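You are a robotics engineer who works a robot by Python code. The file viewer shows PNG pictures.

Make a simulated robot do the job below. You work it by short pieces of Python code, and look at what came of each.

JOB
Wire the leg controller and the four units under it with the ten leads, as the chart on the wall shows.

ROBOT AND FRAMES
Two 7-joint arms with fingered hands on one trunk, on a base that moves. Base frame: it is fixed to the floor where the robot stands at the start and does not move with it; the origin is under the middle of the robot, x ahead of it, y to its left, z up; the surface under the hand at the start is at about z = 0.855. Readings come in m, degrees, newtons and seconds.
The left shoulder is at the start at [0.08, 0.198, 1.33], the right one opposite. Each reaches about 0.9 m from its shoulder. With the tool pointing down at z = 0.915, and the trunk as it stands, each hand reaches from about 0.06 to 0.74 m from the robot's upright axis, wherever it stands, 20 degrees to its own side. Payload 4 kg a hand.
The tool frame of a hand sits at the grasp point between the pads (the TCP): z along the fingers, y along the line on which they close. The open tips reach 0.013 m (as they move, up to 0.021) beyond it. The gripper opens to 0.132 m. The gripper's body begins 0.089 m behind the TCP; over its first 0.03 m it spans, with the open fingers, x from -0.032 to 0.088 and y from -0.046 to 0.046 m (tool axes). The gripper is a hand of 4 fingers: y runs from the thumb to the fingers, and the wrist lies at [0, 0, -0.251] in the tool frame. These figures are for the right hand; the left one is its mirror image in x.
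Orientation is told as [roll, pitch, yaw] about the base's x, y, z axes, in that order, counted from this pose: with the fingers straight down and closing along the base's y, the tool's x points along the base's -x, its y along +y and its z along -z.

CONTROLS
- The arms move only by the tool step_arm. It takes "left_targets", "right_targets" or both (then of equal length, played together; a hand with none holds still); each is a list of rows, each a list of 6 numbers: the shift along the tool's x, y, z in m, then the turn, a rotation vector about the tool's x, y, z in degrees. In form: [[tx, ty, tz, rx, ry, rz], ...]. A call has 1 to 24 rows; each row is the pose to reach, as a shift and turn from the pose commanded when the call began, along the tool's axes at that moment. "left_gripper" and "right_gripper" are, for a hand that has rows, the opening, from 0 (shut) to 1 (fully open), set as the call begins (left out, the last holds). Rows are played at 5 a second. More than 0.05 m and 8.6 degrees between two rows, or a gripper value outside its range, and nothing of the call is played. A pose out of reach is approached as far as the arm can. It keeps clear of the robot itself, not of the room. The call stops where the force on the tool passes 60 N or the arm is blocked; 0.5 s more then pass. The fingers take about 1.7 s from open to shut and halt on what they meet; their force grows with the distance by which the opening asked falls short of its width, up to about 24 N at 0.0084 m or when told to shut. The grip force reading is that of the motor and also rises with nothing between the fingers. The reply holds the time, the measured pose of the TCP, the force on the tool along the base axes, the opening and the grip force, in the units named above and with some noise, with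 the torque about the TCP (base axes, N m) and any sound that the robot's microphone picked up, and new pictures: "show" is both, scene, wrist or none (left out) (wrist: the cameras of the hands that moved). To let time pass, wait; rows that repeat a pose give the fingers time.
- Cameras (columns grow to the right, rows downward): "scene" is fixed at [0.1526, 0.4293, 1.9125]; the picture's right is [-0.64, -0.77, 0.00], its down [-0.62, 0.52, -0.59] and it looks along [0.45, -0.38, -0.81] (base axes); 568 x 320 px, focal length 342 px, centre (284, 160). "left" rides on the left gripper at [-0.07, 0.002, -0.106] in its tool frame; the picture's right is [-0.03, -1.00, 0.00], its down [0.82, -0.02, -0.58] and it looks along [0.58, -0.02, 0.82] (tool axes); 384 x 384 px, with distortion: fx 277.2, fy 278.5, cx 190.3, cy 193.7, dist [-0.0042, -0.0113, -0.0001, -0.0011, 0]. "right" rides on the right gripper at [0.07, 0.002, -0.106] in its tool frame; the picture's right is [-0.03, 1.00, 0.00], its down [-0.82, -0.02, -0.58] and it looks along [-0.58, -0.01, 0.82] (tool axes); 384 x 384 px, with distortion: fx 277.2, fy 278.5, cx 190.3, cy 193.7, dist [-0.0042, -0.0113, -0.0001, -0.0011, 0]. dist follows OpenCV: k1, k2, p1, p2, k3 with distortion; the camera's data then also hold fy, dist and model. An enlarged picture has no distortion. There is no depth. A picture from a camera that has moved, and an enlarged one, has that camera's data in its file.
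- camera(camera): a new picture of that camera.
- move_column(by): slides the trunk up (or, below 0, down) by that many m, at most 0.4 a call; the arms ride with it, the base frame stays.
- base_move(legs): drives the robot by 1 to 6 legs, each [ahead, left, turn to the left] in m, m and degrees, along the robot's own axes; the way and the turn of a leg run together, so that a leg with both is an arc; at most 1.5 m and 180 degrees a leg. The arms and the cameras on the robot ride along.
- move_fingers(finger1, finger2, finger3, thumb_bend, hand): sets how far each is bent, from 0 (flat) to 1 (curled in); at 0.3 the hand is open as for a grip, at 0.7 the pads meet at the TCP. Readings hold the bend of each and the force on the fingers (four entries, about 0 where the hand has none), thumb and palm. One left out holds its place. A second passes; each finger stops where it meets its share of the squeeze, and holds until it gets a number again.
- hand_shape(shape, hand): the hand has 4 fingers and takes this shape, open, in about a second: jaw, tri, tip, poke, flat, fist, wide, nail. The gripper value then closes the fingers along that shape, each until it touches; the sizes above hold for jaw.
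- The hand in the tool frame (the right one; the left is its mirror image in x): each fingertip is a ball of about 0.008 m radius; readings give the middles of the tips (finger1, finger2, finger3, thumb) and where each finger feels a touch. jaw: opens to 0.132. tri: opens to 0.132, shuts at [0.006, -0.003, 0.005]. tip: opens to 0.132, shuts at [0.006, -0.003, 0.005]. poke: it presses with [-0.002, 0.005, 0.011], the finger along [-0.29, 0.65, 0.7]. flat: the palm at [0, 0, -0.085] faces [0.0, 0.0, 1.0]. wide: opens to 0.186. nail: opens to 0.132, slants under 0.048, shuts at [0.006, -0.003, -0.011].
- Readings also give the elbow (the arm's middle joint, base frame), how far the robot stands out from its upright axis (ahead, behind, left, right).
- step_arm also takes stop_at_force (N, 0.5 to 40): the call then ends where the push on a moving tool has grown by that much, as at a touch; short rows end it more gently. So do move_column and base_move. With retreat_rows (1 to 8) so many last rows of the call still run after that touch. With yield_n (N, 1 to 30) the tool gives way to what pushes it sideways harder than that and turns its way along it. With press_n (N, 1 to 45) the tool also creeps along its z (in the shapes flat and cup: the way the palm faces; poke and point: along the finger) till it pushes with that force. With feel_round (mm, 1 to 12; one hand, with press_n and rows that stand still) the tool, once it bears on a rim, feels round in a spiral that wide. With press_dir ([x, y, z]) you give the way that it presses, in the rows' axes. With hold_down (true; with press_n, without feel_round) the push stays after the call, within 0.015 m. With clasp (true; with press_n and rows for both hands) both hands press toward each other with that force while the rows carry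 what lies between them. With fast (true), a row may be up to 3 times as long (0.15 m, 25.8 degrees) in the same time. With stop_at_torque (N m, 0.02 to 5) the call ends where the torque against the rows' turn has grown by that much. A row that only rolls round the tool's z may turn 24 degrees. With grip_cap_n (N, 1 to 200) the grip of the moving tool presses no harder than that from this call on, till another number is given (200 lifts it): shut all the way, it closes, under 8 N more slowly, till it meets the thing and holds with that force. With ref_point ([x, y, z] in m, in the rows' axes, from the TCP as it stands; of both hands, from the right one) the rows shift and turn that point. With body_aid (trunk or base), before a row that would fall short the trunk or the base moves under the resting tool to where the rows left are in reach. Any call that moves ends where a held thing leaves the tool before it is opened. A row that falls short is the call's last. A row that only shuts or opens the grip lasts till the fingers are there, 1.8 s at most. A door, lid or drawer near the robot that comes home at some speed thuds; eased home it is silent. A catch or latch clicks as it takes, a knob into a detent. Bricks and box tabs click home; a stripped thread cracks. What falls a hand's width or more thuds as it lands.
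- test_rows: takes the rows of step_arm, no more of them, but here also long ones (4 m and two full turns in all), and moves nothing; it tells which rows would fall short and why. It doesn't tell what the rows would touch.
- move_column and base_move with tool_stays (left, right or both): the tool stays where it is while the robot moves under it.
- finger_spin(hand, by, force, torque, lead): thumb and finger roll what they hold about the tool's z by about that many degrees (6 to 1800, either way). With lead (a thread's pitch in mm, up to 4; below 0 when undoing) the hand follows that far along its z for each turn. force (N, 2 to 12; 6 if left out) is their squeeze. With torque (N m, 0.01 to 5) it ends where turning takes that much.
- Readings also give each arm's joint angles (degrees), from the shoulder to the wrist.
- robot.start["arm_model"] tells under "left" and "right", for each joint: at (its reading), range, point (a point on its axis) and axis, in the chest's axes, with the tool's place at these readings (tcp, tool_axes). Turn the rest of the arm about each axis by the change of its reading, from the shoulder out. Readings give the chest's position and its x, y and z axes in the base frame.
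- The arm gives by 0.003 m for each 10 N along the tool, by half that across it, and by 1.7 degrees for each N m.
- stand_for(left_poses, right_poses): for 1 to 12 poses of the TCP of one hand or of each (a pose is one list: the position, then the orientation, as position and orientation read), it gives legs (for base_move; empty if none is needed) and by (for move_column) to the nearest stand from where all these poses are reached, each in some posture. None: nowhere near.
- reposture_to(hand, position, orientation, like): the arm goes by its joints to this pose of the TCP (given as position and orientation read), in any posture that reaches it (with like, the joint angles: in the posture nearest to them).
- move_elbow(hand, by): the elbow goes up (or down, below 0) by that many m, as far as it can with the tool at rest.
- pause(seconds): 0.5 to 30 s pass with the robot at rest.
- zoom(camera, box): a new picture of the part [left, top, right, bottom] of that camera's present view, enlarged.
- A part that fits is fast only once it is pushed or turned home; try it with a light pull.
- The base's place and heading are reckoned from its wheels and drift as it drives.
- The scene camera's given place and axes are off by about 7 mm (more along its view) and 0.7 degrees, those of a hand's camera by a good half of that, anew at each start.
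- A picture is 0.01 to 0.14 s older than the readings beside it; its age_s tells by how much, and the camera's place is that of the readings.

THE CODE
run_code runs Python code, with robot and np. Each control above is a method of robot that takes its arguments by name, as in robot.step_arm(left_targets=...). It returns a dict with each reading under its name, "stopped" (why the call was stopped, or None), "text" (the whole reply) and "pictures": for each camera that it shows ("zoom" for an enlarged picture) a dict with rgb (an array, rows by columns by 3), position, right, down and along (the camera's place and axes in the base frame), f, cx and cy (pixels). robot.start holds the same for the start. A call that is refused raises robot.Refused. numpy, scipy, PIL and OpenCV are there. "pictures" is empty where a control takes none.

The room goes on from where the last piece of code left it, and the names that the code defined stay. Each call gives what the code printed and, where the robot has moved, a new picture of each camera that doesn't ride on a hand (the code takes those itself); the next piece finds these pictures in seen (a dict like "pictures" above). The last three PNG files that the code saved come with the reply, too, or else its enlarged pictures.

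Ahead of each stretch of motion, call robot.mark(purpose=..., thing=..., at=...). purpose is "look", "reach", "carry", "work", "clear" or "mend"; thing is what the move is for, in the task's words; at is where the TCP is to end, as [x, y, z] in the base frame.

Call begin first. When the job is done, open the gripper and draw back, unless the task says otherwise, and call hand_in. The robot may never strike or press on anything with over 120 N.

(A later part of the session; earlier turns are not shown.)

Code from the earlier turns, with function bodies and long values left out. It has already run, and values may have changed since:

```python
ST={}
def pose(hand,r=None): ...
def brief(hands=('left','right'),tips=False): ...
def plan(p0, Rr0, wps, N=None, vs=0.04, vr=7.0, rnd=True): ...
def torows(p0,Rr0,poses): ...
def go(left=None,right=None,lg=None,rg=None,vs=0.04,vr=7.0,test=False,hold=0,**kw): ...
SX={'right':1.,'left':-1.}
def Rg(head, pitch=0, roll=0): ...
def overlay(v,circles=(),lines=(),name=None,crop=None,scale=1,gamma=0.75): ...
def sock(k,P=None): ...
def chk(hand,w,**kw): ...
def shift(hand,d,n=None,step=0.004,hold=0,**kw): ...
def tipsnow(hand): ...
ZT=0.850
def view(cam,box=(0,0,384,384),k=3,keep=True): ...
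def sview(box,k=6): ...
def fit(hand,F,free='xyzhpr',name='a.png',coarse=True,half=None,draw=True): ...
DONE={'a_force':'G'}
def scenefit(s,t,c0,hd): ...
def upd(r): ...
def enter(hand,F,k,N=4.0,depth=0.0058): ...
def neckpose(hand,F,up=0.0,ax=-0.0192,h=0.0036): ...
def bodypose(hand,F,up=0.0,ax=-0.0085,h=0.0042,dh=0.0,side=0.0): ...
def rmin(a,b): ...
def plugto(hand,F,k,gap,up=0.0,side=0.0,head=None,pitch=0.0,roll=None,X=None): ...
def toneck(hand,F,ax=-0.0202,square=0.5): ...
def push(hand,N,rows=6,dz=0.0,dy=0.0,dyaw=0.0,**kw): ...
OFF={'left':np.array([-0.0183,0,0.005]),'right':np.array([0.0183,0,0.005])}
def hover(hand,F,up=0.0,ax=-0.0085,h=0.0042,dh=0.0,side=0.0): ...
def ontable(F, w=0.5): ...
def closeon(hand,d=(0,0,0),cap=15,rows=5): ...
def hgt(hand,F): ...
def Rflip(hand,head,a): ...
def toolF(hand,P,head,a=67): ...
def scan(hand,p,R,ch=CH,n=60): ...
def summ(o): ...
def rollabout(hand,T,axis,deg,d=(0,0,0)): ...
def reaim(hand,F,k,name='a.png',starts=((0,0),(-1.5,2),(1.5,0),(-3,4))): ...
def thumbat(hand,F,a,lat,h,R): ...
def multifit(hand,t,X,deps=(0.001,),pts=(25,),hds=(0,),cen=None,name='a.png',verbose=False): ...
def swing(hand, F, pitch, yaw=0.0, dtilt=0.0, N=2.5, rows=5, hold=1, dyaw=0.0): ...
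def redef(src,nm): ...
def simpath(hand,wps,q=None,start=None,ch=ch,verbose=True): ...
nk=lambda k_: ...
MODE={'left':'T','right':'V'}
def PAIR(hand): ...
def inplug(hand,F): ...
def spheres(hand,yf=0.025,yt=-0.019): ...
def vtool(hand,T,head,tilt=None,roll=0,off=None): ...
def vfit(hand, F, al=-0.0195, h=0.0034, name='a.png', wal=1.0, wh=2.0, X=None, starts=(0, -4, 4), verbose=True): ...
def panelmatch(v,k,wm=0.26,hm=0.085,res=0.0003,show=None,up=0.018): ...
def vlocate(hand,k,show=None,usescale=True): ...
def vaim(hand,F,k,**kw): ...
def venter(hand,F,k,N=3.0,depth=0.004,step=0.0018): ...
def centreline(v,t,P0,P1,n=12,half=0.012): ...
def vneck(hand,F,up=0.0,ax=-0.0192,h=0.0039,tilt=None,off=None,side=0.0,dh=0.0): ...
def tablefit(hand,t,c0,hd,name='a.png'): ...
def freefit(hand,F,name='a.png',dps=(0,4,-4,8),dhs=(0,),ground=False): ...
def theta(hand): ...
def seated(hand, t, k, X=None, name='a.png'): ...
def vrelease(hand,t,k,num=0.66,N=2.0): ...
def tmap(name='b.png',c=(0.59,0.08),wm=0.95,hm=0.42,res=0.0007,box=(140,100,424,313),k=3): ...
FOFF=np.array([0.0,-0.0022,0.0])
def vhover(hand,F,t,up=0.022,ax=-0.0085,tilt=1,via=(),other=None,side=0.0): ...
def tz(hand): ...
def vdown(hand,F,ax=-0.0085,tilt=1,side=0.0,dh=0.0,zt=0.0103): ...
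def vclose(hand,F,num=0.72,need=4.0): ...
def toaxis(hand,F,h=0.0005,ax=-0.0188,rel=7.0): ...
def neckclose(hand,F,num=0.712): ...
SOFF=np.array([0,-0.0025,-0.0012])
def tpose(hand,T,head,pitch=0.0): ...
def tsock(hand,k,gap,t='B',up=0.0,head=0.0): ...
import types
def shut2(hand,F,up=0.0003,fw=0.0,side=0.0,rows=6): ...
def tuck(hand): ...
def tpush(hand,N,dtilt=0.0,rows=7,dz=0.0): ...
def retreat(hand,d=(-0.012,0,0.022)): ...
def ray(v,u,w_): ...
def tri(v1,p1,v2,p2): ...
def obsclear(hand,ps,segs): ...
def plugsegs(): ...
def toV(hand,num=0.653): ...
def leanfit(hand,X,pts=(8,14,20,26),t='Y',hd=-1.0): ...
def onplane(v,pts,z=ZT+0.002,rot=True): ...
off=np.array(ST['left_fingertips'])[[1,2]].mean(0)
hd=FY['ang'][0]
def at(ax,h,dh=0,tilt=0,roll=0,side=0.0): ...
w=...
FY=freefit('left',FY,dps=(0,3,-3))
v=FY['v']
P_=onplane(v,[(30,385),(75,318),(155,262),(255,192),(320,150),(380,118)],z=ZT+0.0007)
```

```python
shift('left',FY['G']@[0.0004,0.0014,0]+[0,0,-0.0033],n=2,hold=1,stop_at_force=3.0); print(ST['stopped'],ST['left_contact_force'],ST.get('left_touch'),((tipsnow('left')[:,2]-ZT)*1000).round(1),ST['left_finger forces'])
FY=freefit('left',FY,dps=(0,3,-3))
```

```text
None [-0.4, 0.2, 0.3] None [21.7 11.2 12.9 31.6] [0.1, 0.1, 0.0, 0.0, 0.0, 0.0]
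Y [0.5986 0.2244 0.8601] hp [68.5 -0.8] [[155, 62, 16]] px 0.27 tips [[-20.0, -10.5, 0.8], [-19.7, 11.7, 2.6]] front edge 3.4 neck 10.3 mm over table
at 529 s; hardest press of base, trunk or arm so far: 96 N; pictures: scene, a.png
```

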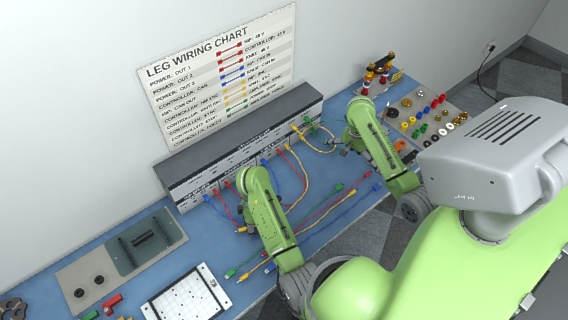

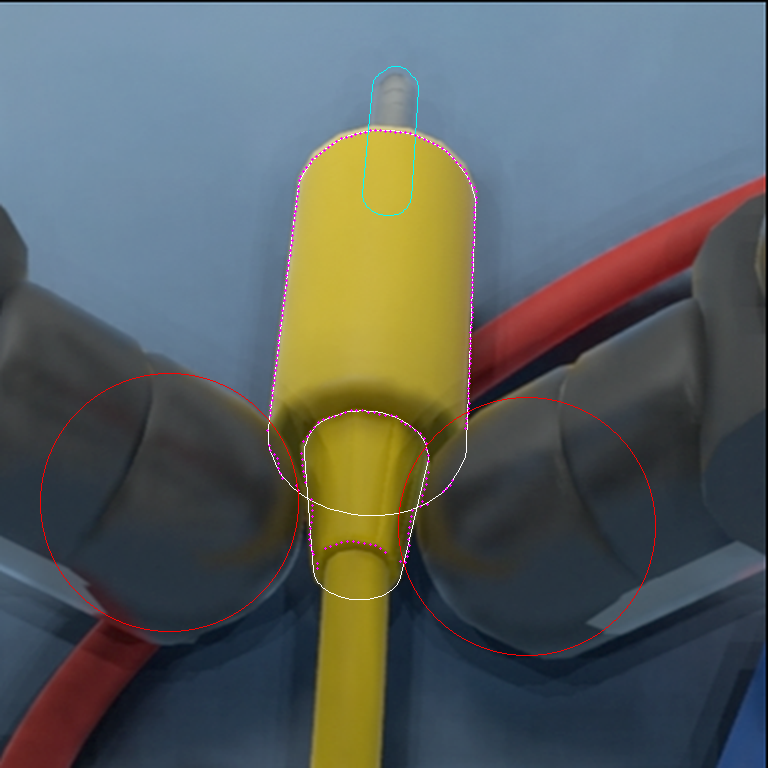

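```python
shift('left',FY['G']@[0.0006,0.0,0]+[0,0,-0.0012],n=1,hold=1); print(ST['left_contact_force'],ST.get('left_touch'),((tipsnow('left')[:,2]-ZT)*1000).round(1),ST['left_finger forces'],inplug('left',FY))
FY=neckclose('left',FY)
```

```text
[-0.9, -0.9, 3.0] None [21.3 10.8 11.7 31.1] [0.0, 0.0, 0.0, 0.0, 0.0, 0.0] [[-19.9 -10.3   0.5]
 [-20.5  12.    1.4]]
contact angles (down, ahead) [(-9, 22), (-11, 10)] dist 17.6 ff [6.4, 6.4] [[0.0174, 0.0068, 0.005], [0.0185, -0.0107, 0.006]] [-3.2, -0.8, 5.3]
  held Y hpr [68.4 -2.5  0. ] [[133, 36, 13]] px 0.17 pinch in plug [-19.8   0.5   0.1] dist 17.6 ff [6.4, 6.4]
at 531 s; hardest press of base, trunk or arm so far: 96 N; pictures: scene, a.png
```

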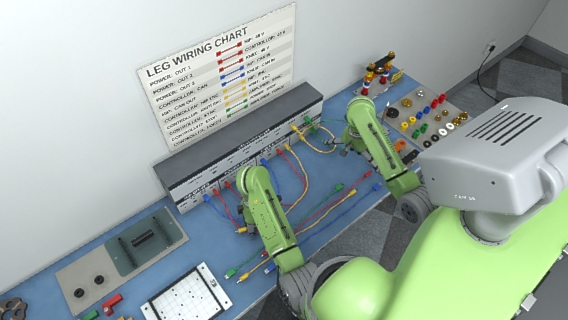

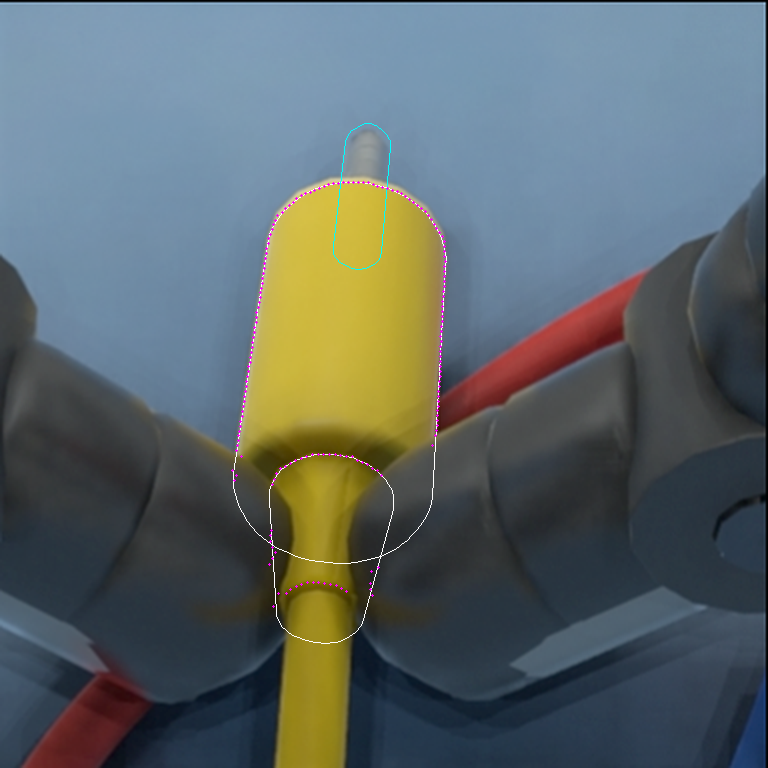

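```python
off=np.array(ST['left_fingertips'])[[1,2]].mean(0); T0=tipsnow('left')[[1,2]].mean(0); X0=sock('c_kneeenc')+SOFF
w=[vtool('left',T0+[0.002,-0.001,0.02],67,4,roll=1,off=off),vtool('left',[0.612,0.18,0.915],58,5,off=off),vtool('left',[0.655,0.09,0.958],30,6,off=off),vtool('left',X0+[-0.075,0.003,0.001],1,7,off=off)]
chk('left',w); go(left=w,test=True)
robot.mark(purpose='carry',thing='yellow plug to CONTROLLER KNEE ENC',at=vtool('left',X0+[-0.05,0,0],0,7,off=off)[0].tolist())
go(left=w,vs=0.022,vr=6,hold=1); print(theta('left'),ST['left_contact_force'],ST['left_finger forces'],ST['left_joint angles'])
NECK=dict(al=-0.0195,h=0.0002,wh=0.6)
FY=vaim('left',FY,'c_kneeenc',**NECK)
```

```text
left clearance mm {'table': (8.5, 'f3_0')}
10 rows: every row is in reach
left fingertips at the last pose, as now bent (base frame): [[0.664, -0.099, 0.98], [0.7, -0.005, 0.968], [0.7, 0.013, 0.967], [0.659, 0.102, 0.982]]
contact angles (down, ahead) [(8, 18), (-15, 2)] dist 17.6 ff [6.9, 7.0] [-0.3, 0.1, 0.4] [0.1, 6.9, 7.0, 0.0, 0.0, 0.1] [-29.5, 25.9, 50.0, 37.9, 48.3, -137.4, -8.9]
Traceback (most recent call last):
  File "code331", line 7, in <module>
    FY=vaim('left',FY,'c_kneeenc',**NECK)
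  File "code216", line 3, in vaim
    X,v=vlocate(hand,k); F=vfit(hand,F,name=None,**kw); d=DIM[F['t']]; F['X']=X; F['k']=k
        ~~~~~~~^^^^^^^^
TypeError: onplane() takes from 2 to 4 positional arguments but 5 were given
at 534 s; hardest press of base, trunk or arm so far: 96 N; pictures: scene, 2802_zoom.png, 2803_zoom.png, 2804_zoom.png
```

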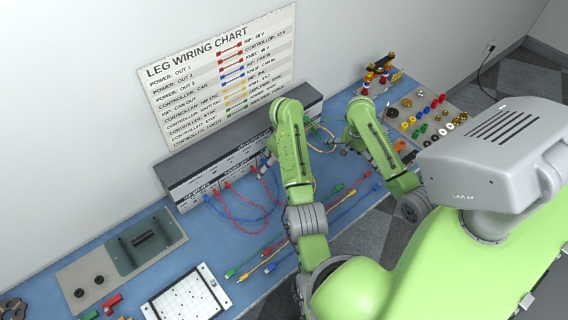

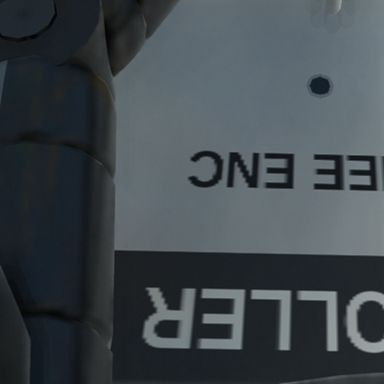

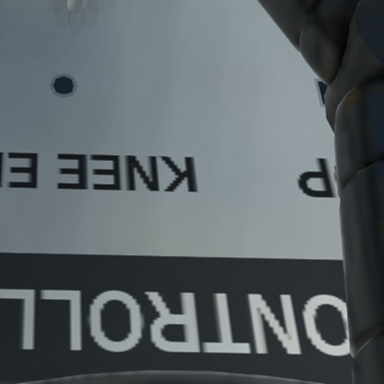

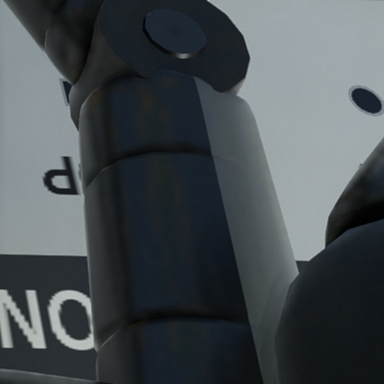

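```python
import linecache,re
mine='onplane ray tri at tuck retreat tpose tsock toV obsclear plugsegs leanfit tpush shut2'.split()
srcs={k:''.join(v_[2]) for k,v_ in linecache.cache.items() if isinstance(k,str) and k.startswith('code') and len(v_)>2}
print(len(srcs))
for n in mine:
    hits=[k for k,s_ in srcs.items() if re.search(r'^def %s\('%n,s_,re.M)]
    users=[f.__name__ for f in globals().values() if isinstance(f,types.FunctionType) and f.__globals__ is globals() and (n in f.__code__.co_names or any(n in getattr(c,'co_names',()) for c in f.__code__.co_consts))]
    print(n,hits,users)
for k,s_ in srcs.items():
    for n in('onplane','ray','tri'):
        m=re.search(r'^def %s\(.*(\n[ \t]+.*)*'%n,s_,re.M)
        if m: print(k,m.group(0))
```

```text
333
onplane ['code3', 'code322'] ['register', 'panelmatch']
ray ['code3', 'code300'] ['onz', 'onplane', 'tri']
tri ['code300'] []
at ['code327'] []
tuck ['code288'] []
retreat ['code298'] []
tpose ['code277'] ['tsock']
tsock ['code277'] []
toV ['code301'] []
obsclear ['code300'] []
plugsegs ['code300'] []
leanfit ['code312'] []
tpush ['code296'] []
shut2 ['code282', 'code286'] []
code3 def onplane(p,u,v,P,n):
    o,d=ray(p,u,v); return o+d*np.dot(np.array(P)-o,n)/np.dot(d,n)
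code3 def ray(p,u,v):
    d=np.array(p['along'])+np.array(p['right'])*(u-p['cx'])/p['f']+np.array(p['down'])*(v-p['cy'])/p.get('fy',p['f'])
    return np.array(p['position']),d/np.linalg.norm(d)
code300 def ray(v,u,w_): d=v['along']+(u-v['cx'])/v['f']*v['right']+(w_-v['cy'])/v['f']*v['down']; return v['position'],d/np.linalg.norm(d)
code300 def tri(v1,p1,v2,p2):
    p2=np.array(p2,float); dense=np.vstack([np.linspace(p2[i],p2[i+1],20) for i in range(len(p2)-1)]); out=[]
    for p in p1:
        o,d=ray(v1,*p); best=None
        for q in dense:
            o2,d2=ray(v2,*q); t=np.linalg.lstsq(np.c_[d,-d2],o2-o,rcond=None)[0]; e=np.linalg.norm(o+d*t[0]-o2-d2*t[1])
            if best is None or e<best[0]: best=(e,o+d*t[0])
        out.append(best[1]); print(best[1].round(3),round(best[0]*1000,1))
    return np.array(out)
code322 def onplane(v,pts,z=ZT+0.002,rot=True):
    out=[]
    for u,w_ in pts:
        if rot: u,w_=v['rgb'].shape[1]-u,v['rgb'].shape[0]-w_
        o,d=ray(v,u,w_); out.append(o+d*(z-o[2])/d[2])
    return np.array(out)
at 534 s; hardest press of base, trunk or arm so far: 96 N; pictures: none, as the robot has not moved
```

```python
pxtable=onplane
for n in('ray','onplane'):
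    exec(re.search(r'^def %s\(.*(\n[ \t]+.*)*'%n,srcs['code3'],re.M).group(0),globals())
ALLDEFS=sorted({m for s_ in srcs.values() for m in re.findall(r'^def (\w+)\(',s_,re.M)}); print(ALLDEFS)
FY=vaim('left',FY,'c_kneeenc',**NECK)
```

```text
['BA', 'GT', 'Oof', 'PAIR', 'Rflip', 'Rg', 'Rh', 'Rof', 'addobs', 'aim', 'around', 'at', 'autoobs', 'blob', 'bodypose', 'bodypts', 'boxd', 'brief', 'cal', 'centreline', 'chk', 'clear', 'close', 'closeon', 'contours', 'down', 'drawfit', 'edgepts', 'edgepts2', 'enter', 'fit', 'fith', 'fitplug', 'fk', 'fk2', 'freefit', 'go', 'gpose', 'grab', 'grip', 'handmask', 'heard', 'held', 'hgt', 'home', 'hover', 'hullpoly', 'ideal', 'ik', 'ik2', 'infit', 'inplug', 'leanfit', 'locate', 'logR', 'look', 'multifit', 'neckclose', 'neckpose', 'obsclear', 'onplane', 'ontable', 'onz', 'orth', 'ortho', 'overlay', 'paneldepth', 'panelmatch', 'pax', 'peek', 'pinchpose', 'pinchto', 'plan', 'plugd', 'plugsegs', 'plugto', 'port', 'pose', 'press', 'proj', 'projN', 'pull', 'push', 'ray', 'reaim', 'redef', 'refine', 'refit', 'register', 'release', 'resample', 'retreat', 'rmin', 'rollabout', 'rv', 'save', 'scan', 'scenefit', 'score', 'sdist', 'seated', 'settle', 'shift', 'shiftof', 'shut', 'shut2', 'simpath', 'skew', 'snap', 'sock', 'sols', 'spheres', 'srpts', 'stitch', 'stype', 'summ', 'sview', 'swing', 'tablefit', 'theta', 'thumbat', 'thumbto', 'tipat', 'tipat12', 'tipatb', 'tippts', 'tipsW', 'tipsnow', 'tmap', 'toV', 'toaxis', 'toneck', 'tool', 'toolF', 'topmap', 'torows', 'tpose', 'tpush', 'track', 'track2', 'tri', 'tsock', 'tuck', 'tz', 'upd', 'usetcp', 'vaim', 'vclose', 'vdown', 'venter', 'vfit', 'vhover', 'view', 'vlocate', 'vneck', 'vrelease', 'vtool']
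  c_kneeenc match [1.49 0.12] scale -0.20% roll 0.01 cc 0.84 area 56 | seen ([1.43, -0.12], np.float64(4.9), np.float64(4.7)) -> off map (x,y,z) [ 0.34 -1.41 -0.08]
  held Y hpr [-0.1  1.6  0. ] [[133, 30, 15]] px 0.32 pinch in plug [-20.    0.6   0. ] dist 17.6 ff [6.9, 7.0]
  tip rel (in,left,up) [-29.52   0.97   0.19]
at 534 s; hardest press of base, trunk or arm so far: 96 N; pictures: a.png
```

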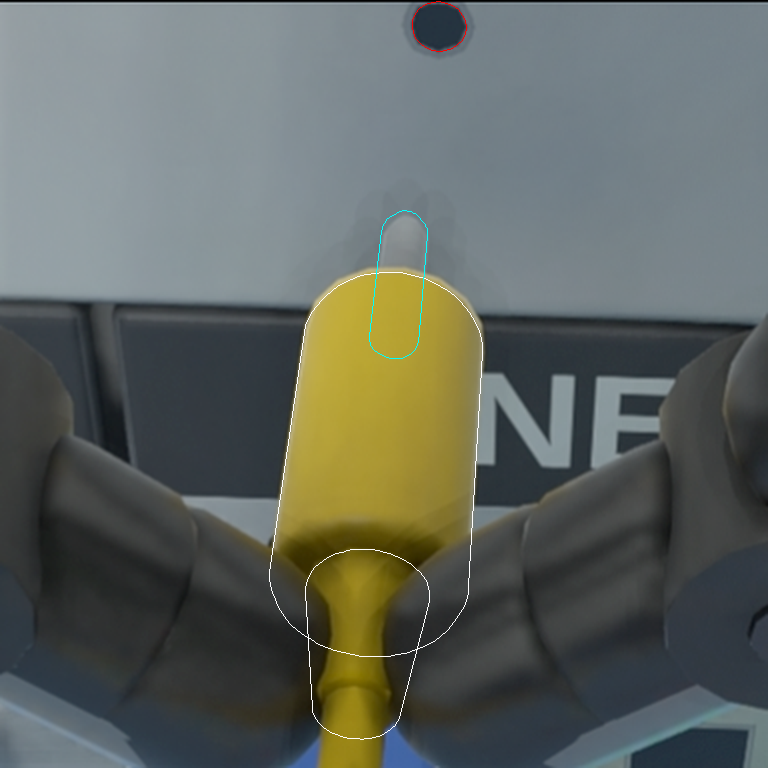

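```python
w=[plugto('left',FY,'c_kneeenc',0.003,pitch=1.0,X=FY['X'])]; chk('left',w)
go(left=w,vs=0.009,vr=3,hold=1); print(theta('left'),ST['left_contact_force'],ST['left_finger forces'],ST['left_joint angles'])
FY=vaim('left',FY,'c_kneeenc',**NECK)
```

```text
left clearance mm {}
contact angles (down, ahead) [(-8, 19), (-12, 3)] dist 17.6 ff [6.9, 7.0] [0.6, 0.0, -0.7] [0.0, 6.9, 7.0, 0.1, 0.1, 0.1] [-28.0, 34.6, 42.3, 33.9, 45.9, -132.9, -13.2]
  c_kneeenc match [ 2.15 -0.47] scale -0.64% roll -0.24 cc 0.92 area 50 | seen ([1.96, -0.65], np.float64(4.9), np.float64(4.4)) -> off map (x,y,z) [ 0.92 -1.9   0.02]
  held Y hpr [-0.3  0.9  0. ] [[131, 29, 14]] px 0.21 pinch in plug [-19.7   0.6  -0.2] dist 17.6 ff [6.9, 7.0]
  tip rel (in,left,up) [-2.74 -0.17 -0.53]
at 535 s; hardest press of base, trunk or arm so far: 96 N; pictures: scene, a.png
```

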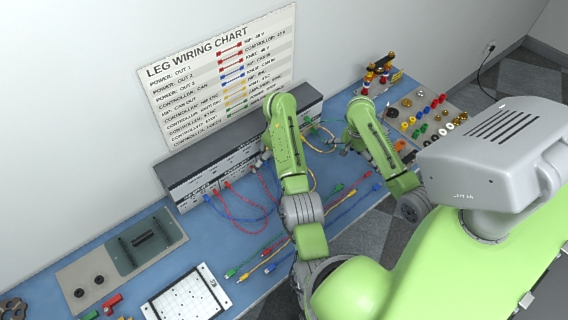

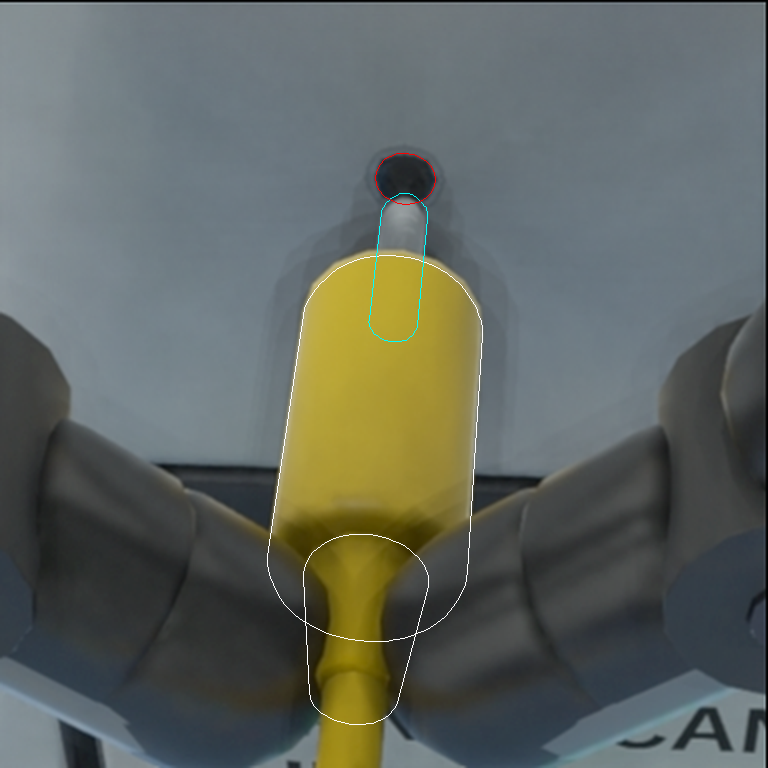

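```python
FY=venter('left',FY,'c_kneeenc',N=4,depth=0.006,**NECK)
```

```text
enter: moved [ 6.6  0.4 -1. ] F [-1.6, -0.5, 0.4] ff [0.0, 4.5, 5.3, 0.0, 0.1, 0.0] [] stopped in row 5 ( of 5 [None, [0.0185, 0.0038, 0.0051], [0.0205, -0.0032, 0.0055], None]
   contact angles (down, ahead) [(-3, 4), (10, 27)] dist 18.3 ff [4.5, 5.3]
  c_kneeenc match [2.1  0.24] scale -0.75% roll -0.19 cc 0.93 area 49 -> off map (x,y,z) [ 1.02 -1.9  -0.62]
  held Y hpr [3.  4.2 0. ] [[137, 25, 15]] px 0.21 pinch in plug [-20.2  -0.    1.5] dist 18.3 ff [4.5, 5.3]
  tip rel (in,left,up) [4.39 0.15 0.62]
at 537 s; hardest press of base, trunk or arm so far: 96 N; pictures: scene, a.png
```

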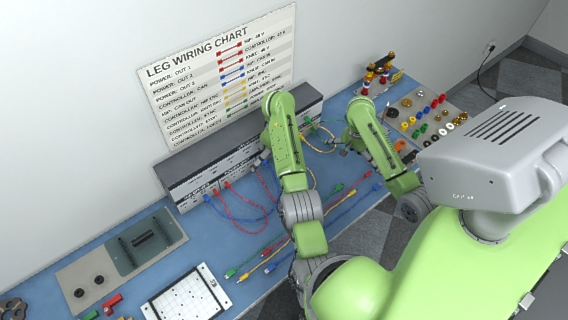

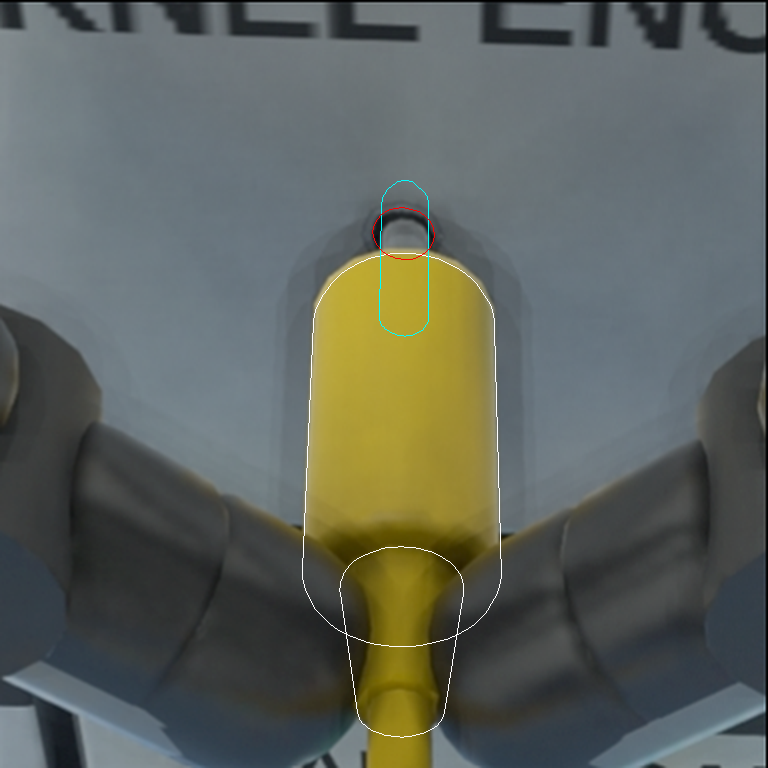

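```python
print(ST['left_fingertips'],ST['left_bend'])
swing('left',FY,0.8,yaw=0.0,N=3.0,rows=3); print(theta('left'),ST['left_orientation'])
FY=vaim('left',FY,'c_kneeenc',**dict(NECK,h=0.001))
```

```text
[[-0.0181, 0.1009, -0.0111], [0.018, 0.0106, 0.0054], [0.0182, -0.0077, 0.0047], [-0.0198, -0.101, -0.0137]] [0.03, 0.69, 0.7, 0.0]
{}
swing: off plan [-1.2 -0.9  0.3] F [-2.5, -0.1, 0.1] ff [0.0, 5.8, 5.1, 0.0, 0.1, 0.1] [] None [[-0.0181, 0.1009, -0.0111], [0.018, 0.0085, 0.0051], [0.0181, -0.01, 0.0055], [-0.0198, -0.101, -0.0137]]
contact angles (down, ahead) [(-2, 23), (3, 10)] dist 18.5 ff [5.8, 5.1] [0.2, 6.3, -179.2]
  c_kneeenc match [2.65 1.06] scale +0.41% roll -0.24 cc 0.94 area 52 -> off map (x,y,z) [-0.57 -2.55 -0.3 ]
  held Y hpr [-1.8  1.   0. ] [[133, 31, 11]] px 0.18 pinch in plug [-20.3   0.5   1.6] dist 18.5 ff [5.8, 5.1]
  tip rel (in,left,up) [4.67 0.1  0.41]
at 538 s; hardest press of base, trunk or arm so far: 96 N; pictures: scene, a.png
```

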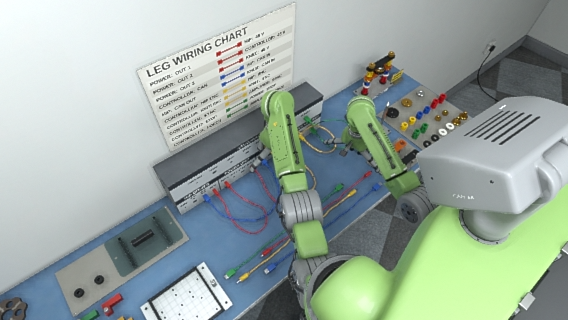

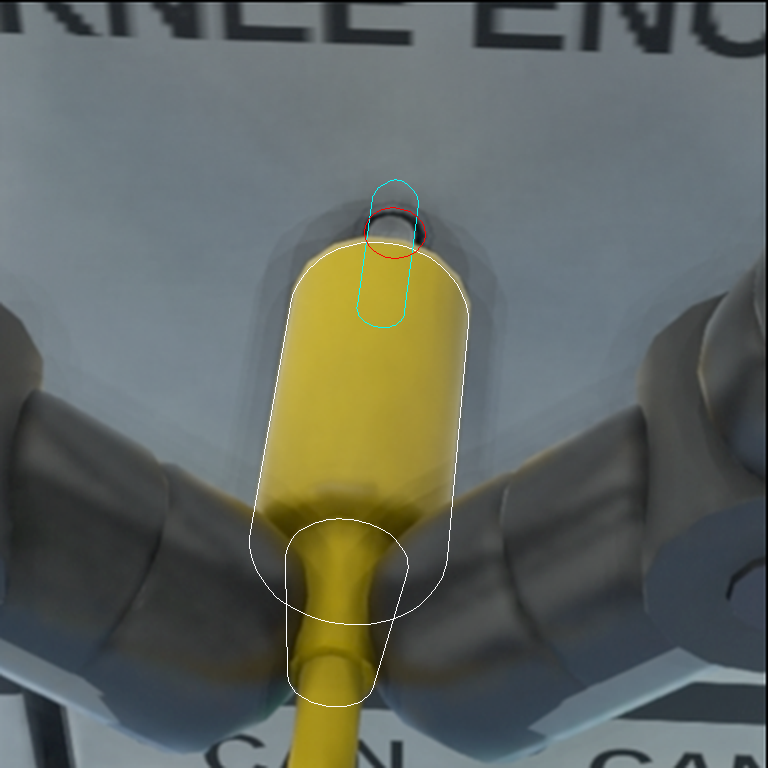

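```python
sn=push('left',11,rows=8,dz=0.0006,dy=-0.0005); print(theta('left'),ST['left_orientation'])
FY=vaim('left',FY,'c_kneeenc',**dict(NECK,h=0.001))
```

```text
push: moved [ 6.  -0.4  0.9] F [-7.1, -0.1, -0.9] mean [-5.21, -0.14, -0.11] ff [0.0, 5.7, 4.7, 0.1, 0.1, 0.0] [] None [None, [0.021, 0.0036, 0.0053], [0.0201, -0.0049, 0.0061], None]
  tips to panel mm [73.8 37.2 37.3 78.2] [[-0.0181, 0.1009, -0.0111], [0.018, 0.0085, 0.0051], [0.0181, -0.01, 0.0055], [-0.0198, -0.101, -0.0137]]
contact angles (down, ahead) [(2, 31), (7, 21)] dist 18.5 ff [5.7, 4.7] [0.1, 6.2, -179.3]
  c_kneeenc match [2.21 0.28] scale -0.33% roll -0.14 cc 0.93 area 52 -> off map (x,y,z) [ 0.43 -2.05 -0.26]
  held Y hpr [-0.6 -0.5  0. ] [[125, 26, 13]] px 0.14 pinch in plug [-19.4   0.7   1.3] dist 18.5 ff [5.7, 4.7]
  tip rel (in,left,up) [8.76 0.05 0.28]
at 541 s; hardest press of base, trunk or arm so far: 96 N; pictures: scene, a.png
```

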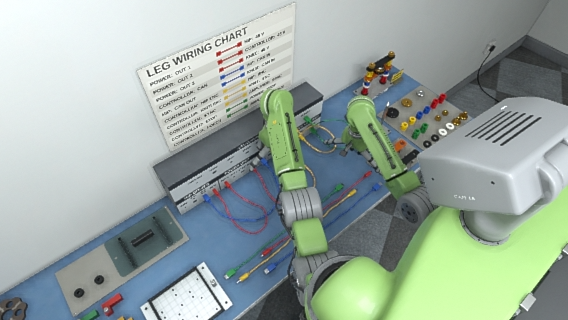

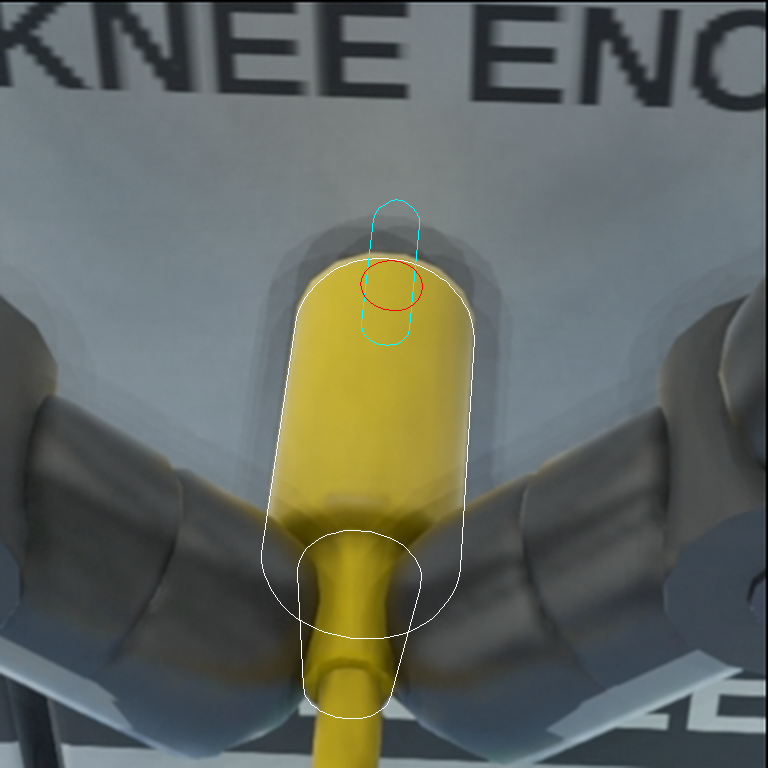

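```python
sn=push('left',17,rows=9,dz=-0.0003); print(theta('left'),ST['left_orientation'])
FY=vaim('left',FY,'c_kneeenc',**dict(NECK,h=0.001,al=-0.0188))
```

```text
push: moved [ 6.5 -0.3 -1.7] F [-11.7, -0.1, -0.2] mean [-9.95, -0.21, -0.08] ff [0.0, 10.1, 9.7, 0.1, 0.0, 0.0] ['heard: snap'] None [None, [0.0208, 0.0049, 0.0056], [0.0202, -0.0042, 0.0057], None]
  tips to panel mm [67.5 30.9 30.6 71.9] [[-0.0181, 0.1009, -0.0111], [0.018, 0.0085, 0.0051], [0.0184, -0.0086, 0.0061], [-0.0198, -0.101, -0.0137]]
contact angles (down, ahead) [(8, 38), (-5, 22)] dist 17.1 ff [10.1, 9.7] [0.1, 6.2, -179.3]
  c_kneeenc match [ 2.01 -0.02] scale -0.91% roll -0.19 cc 0.93 area 50 -> off map (x,y,z) [ 1.15 -1.81 -0.54]
  held Y hpr [-0.1  1.1  0. ] [[125, 24, 13]] px 0.13 pinch in plug [-18.8   0.5   1. ] dist 17.1 ff [10.1, 9.7]
  tip rel (in,left,up) [13.94  0.09  0.46]
at 543 s; hardest press of base, trunk or arm so far: 96 N; pictures: scene, a.png
```

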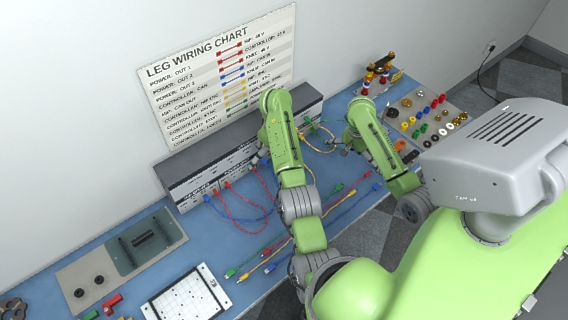

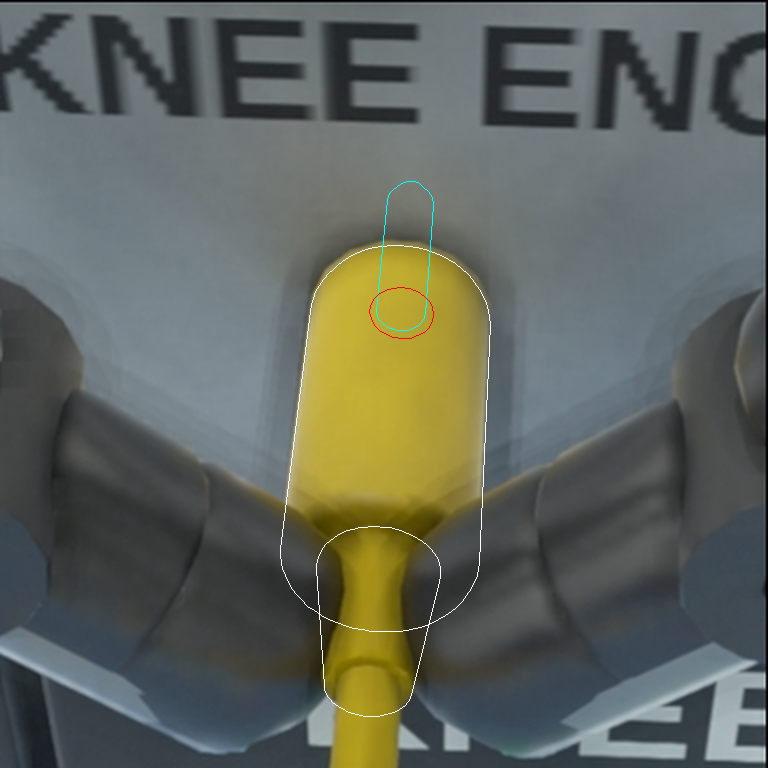

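```python
Fs=vrelease('left','Y','c_kneeenc',num=0.655,N=2.0)
if Fs['e'][0]>0.0128: DONE['c_kneeenc']='Y'
s=tmap('b.png',k=6,res=0.0006,wm=0.8,hm=0.42,c=(0.59,0.05))
```

```text
pull: moved mm [-3.1 -0.6  1.2] F [3.9, -1.6, -1.3] mean [-0.08, -1.27, -0.37] [] None
[[0.0183, 0.0158, 0.0048], [0.0178, -0.0161, 0.0046]] [0.0, 0.1, -1.1] None
  c_kneeenc match [1.85 0.17] scale -0.61% roll -0.07 cc 0.94 area 53 -> off map (x,y,z) [ 0.79 -1.68 -0.44]
  c_kneeenc: in by 14.3 of 14.0 mm [[169, 36, 11]] px 0.63
at 546 s; hardest press of base, trunk or arm so far: 96 N; pictures: scene, a.png, b.png
```

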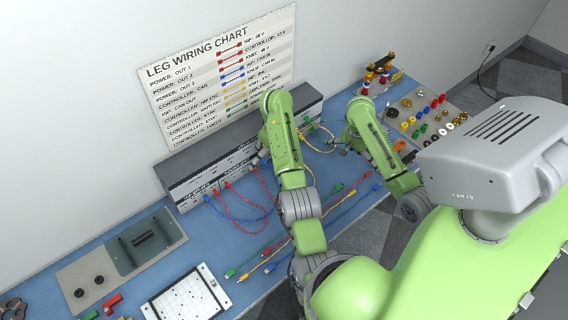

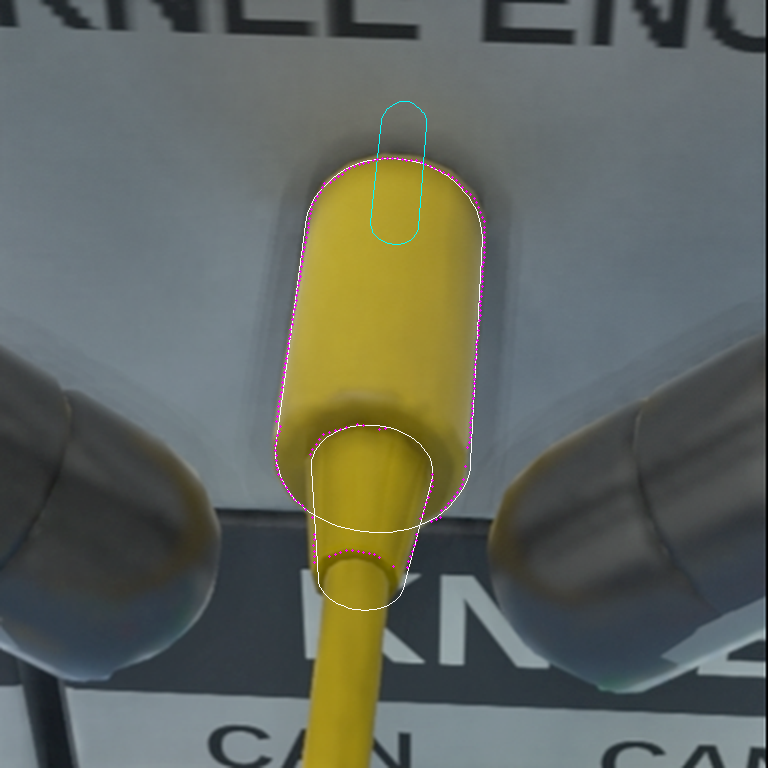

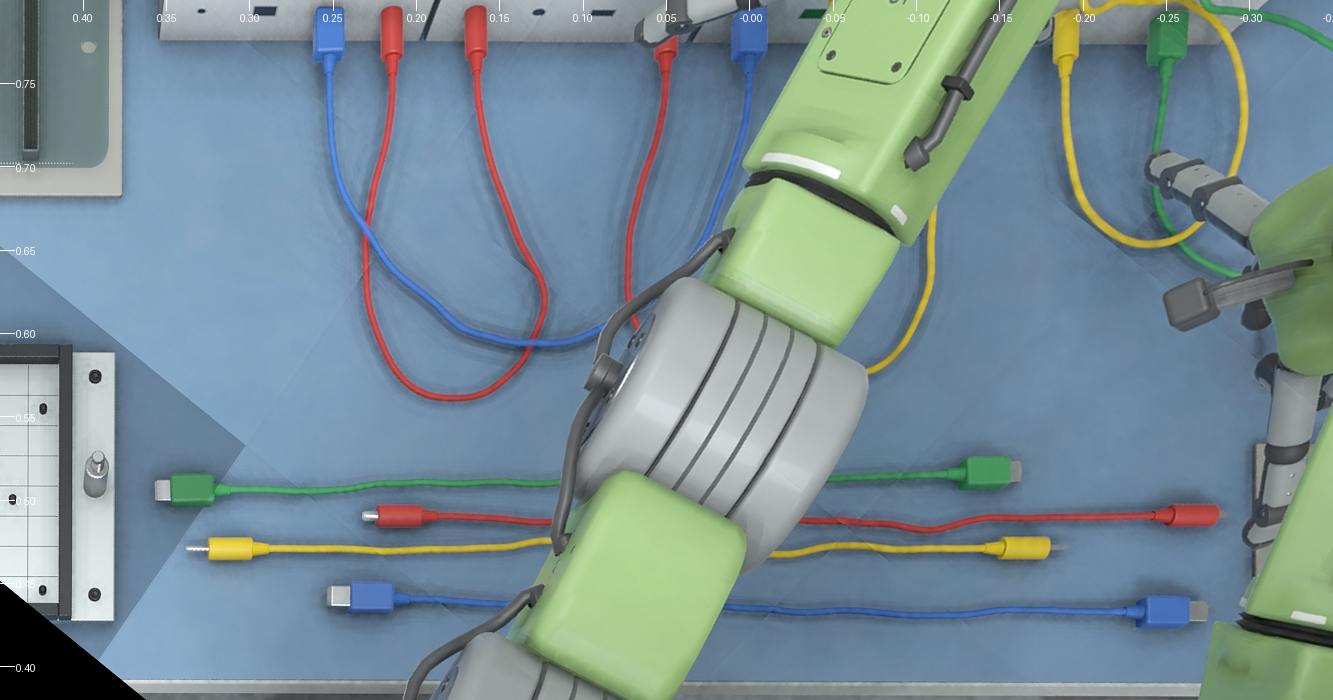

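```python
def go2(left=None,right=None,dl=0,dr=0,lg=None,rg=None,vs=0.03,vr=7.0,hold=1,test=False,**kw):
    W={h:w for h,w in(('left',left),('right',right)) if w is not None}; D=dict(left=dl,right=dr)
    PS={h:[pose(h)]*D[h]+plan(*pose(h),W[h],vs=vs,vr=vr) for h in W}; N=max(len(p) for p in PS.values())+hold
    for h in PS: PS[h]+=[PS[h][-1]]*(N-len(PS[h]))
    if test:
        idx=np.unique(np.linspace(0,N-1,min(N,24)).round().astype(int))
        print(N,'rows:',robot.test_rows(**{h+'_targets':torows(*pose(h),[PS[h][i] for i in idx]) for h in W})['text'].split('\n')[0])
        if len(W)==2:
            def body(h,p,R): return np.array([p+R@q for q in([0,0,0],[0,0,-0.06],[0,0,-0.12],[0,0,-0.19],[0,0,-0.25],[0.076*SX[h],0,-0.115])])
            print(' min centre distance of the hands',min(np.linalg.norm(body('left',*PS['left'][i])[:,None]-body('right',*PS['right'][i])[None],axis=2).min() for i in range(N)).round(3))
        return PS
    nc=int(np.ceil(N/24)); cuts=np.linspace(0,N,nc+1).round().astype(int)
    for c in range(nc):
        args={h+'_targets':torows(*pose(h),PS[h][cuts[c]:cuts[c+1]]) for h in W}
        if c==0:
            if lg is not None: args['left_gripper']=lg
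            if rg is not None: args['right_gripper']=rg
        r=upd(robot.step_arm(**args,**kw))
        if 'out of reach' in r['text']: print([l for l in r['text'].split('\n') if 'out of reach' in l]); break
        if r['stopped']: print('STOPPED',r['stopped']); break
s=sview((140,100,424,313),k=6); FG=scenefit(s,'G',(0.515,-0.137),-88); FG=dict(FG,c=FG['c']+FOFF+[0,-0.0015,0])
wl=[retreat('left',(-0.008,0,0.014)),retreat('left',(-0.04,0.03,0.035)),vtool('left',[0.63,0.20,0.985],45,15),vtool('left',[0.575,0.345,0.945],80,10)]
wr=[vtool('right',[0.535,-0.19,0.925],-82,30,off=OFF['right']),hover('right',FG,0.016,ax=-0.009,side=0.001)]
chk('left',wl); PS=go2(left=wl,right=wr,dr=8,test=True,vs=0.035,vr=8)
wc=[hover('right',FG,0.0),tpose('right',[0.535,-0.125,0.91],-70),tpose('right',[0.60,-0.07,0.975],-38),tpose('right',[0.65,0.02,0.99],-15),tpose('right',[0.685,0.085,0.95],-3),tsock('right','p_stop',0.034,t='G',up=0.036),tsock('right','p_stop',0.0,t='G')]
simpath('right',list(zip('via hov down a b c d pre sock'.split(),wr+wc)))
go(right=wr+wc,test=True)
```

```text
G c [ 0.5148 -0.138   0.8565] head/pitch/roll [-88.3   0.    0. ] {} med px 0.34 [160]
left clearance mm {'panel': (27.4, 'f2_0')}
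15 rows: every row is in reach
 min centre distance of the hands 0.182
  via        [ -19.  -36.   90.   53.   24. -142.   57.] err 0.0 maxstep 15 elbow [ 0.23 -0.18  1.1 ]
  hov        [ -37.  -19.   81.   25.   21. -153.   91.] err 0.0 maxstep 7 elbow [ 0.27 -0.13  1.1 ]
  down       [ -37.  -18.   78.   26.   19. -150.   89.] err 0.0 maxstep 3 elbow [ 0.27 -0.13  1.1 ]
  a          [ -40.  -28.   81.   44.    6. -142.   63.] err 0.0 maxstep 7 elbow [ 0.24 -0.15  1.09]
  b          [ -41.  -31.   82.   58.  -10. -116.   17.] err 0.0 maxstep 7 elbow [ 0.23 -0.15  1.09]
  c          [-42. -21.  78.  55. -11. -98.  -8.] err 0.0 maxstep 4 elbow [ 0.25 -0.13  1.09]
  d          [-42. -10.  68.  47. -12. -82. -19.] err 0.0 maxstep 3 elbow [ 0.28 -0.11  1.08]
  pre        [-40.  -4.  62.  42. -13. -73. -24.] err 0.0 maxstep 3 elbow [ 0.29 -0.1   1.08]
  sock       [-38.   5.  53.  36. -17. -65. -25.] err 0.0 maxstep 3 elbow [ 0.32 -0.09  1.08]
22 rows: right hand would fall short: row 10, 11, 12, 13, 14, 15, 16, 17, 18, 19, 20, 21, 22 (row 10: the arm would meet the other arm; short by 0.005 m and 2.0 degrees; another posture of the arm reaches the last pose; with body_aid the robot looks for a place from which the rows are in reach)
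right fingertips at the last pose, as now bent (base frame): [[0.73, 0.2, 0.895], [0.767, 0.112, 0.911], [0.767, 0.082, 0.911], [0.729, -0.004, 0.895]]
at 546 s; hardest press of base, trunk or arm so far: 96 N; pictures: scene, 2924_zoom.png, 2925_zoom.png, 2926_zoom.png
```

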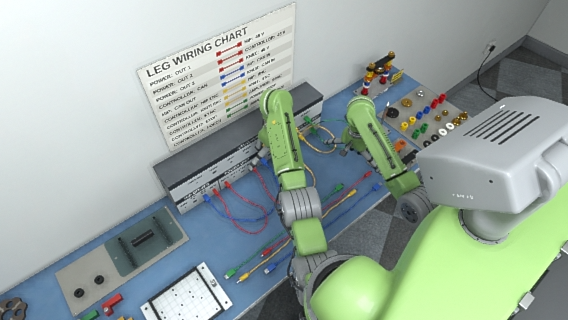

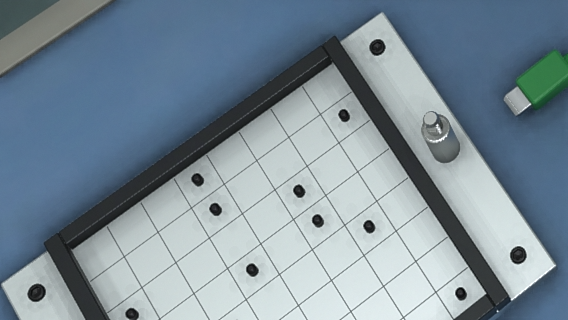

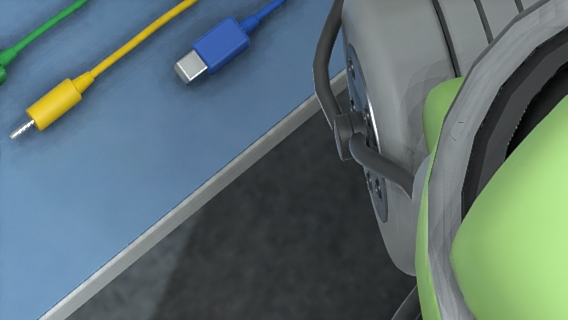

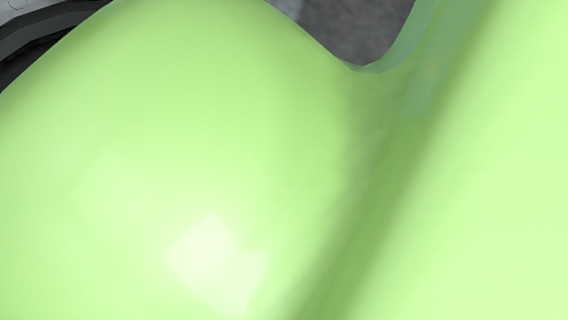

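```python
robot.mark(purpose='reach',thing='green lead, right plug',at=hover('right',FG,0.0)[0].tolist())
upd(robot.hand_shape(shape='tip',hand='right')); MODE['right']='T'
chk('right',wr)
go2(left=wl,right=wr,dr=7,rg=0.2,vs=0.035,vr=8); brief(tips=True); print(ST['right_elbow'],ST['left_elbow'])
FG=tablefit('right','G',FG['c'],FG['ang'][0])
```

```text
right clearance mm {'table': (18.9, 'f1_0')}
t 550.6 stopped: None
  left [0.5709 0.3276 0.9457] [-0.2, 9.9, -100.4] F [0.6, 0.1, 0.6] open 0.187 grip 0.1 ff [0.0, 0.0, 0.0, 0.1, 0.0, 0.0] q [   3.  -27.   93.   49.   48. -146.   42.]
    tips [[-0.0181, 0.1009, -0.0111], [0.0183, 0.0158, 0.0048], [0.0178, -0.0161, 0.0046], [-0.0198, -0.101, -0.0137]] [0.03, 0.65, 0.65, 0.0]
  right [ 0.5163 -0.1408  0.8936] [0.0, -50.4, -88.0] F [0.7, -0.4, -0.7] open 0.0273 grip 0.0 ff [0.0, 0.0, 0.0, 0.0, 0.0, 0.0] q [ -29.  -32.   86.   39.   11. -147.   75.]
    tips [[0.0176, 0.0207, 0.0056], [-0.0174, 0.0215, 0.0046], [-0.0179, -0.021, 0.0052], [0.0193, -0.021, 0.0056]] [0.62, 0.62, 0.62, 0.61]
   ["left joints allow a turn about the tool's z of: [220.0, -130.0]", "right joints allow a turn about the tool's z of: [90.0, -250.0]", 'hardest press of base, trunk or arm so far: 96 N', 'stops so far: 1']
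[0.2394, -0.0944, 1.0782] [0.2703, 0.2697, 1.0999]
G [ 0.5154 -0.1438  0.8549] head -88.7 [[181, 54, 20]] px 0.31 tips [[-10.1, 21.6, 21.6], [-10.7, -20.1, 20.3]]
at 551 s; hardest press of base, trunk or arm so far: 96 N; pictures: scene, a.png
```

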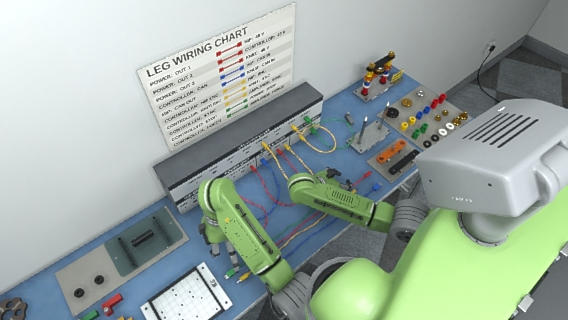

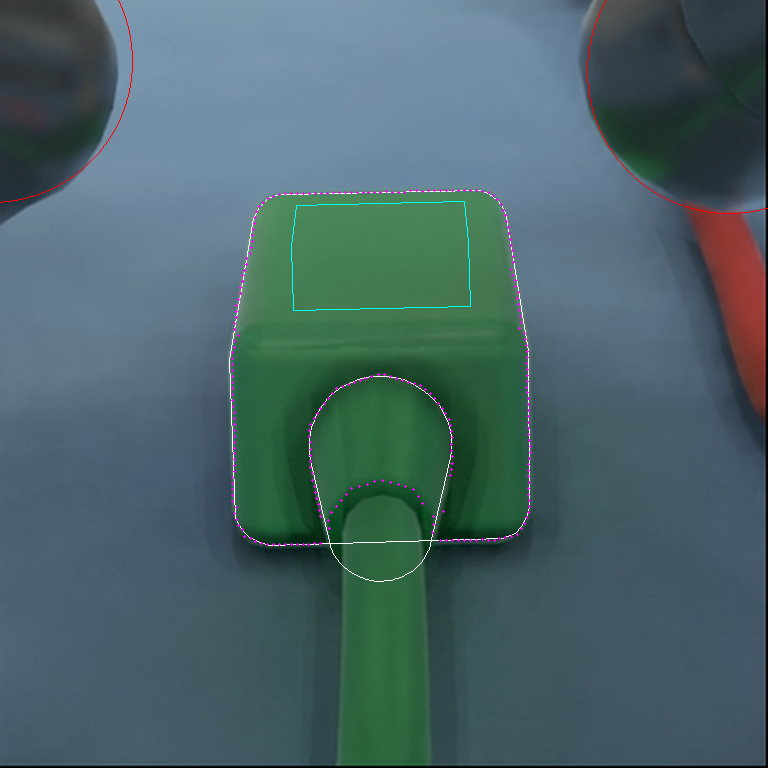

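```python
FG=ontable(FG); print(FG['c'])
w=[hover('right',FG,0.006,ax=-0.0085,side=0.001),hover('right',FG,0.0,ax=-0.0085,h=0.0037,side=0.0008)]; chk('right',w)
go(right=w,vs=0.007,hold=1); print(ST['right_contact_force'],ST.get('right_touch'),((tipsnow('right')[:,2]-ZT)*1000).round(1))
FG=fit('right',FG,free='xyzh')
```

```text
[ 0.5153 -0.1415  0.8561]
right clearance mm {'table': (2.1, 'f1_0')}
[-0.4, 0.4, 1.0] [[0.0229, 0.0202, 0.0146], None, None, None] [ 9.8 37.1 37.2  8.6]
G c [ 0.5158 -0.1429  0.8552] hpr [-88.7   0.    0. ] {} {} med px 0.18 [[181, 56, 21]]
  pinch in plug mm [-11.2   0.3   4.7] plug-in-hand hpr [0.2 0.3 0.1] tips [[-10.4, 21.0, 4.6], [-11.7, -20.7, 3.4]]
at 552 s; hardest press of base, trunk or arm so far: 96 N; pictures: scene, a.png
```

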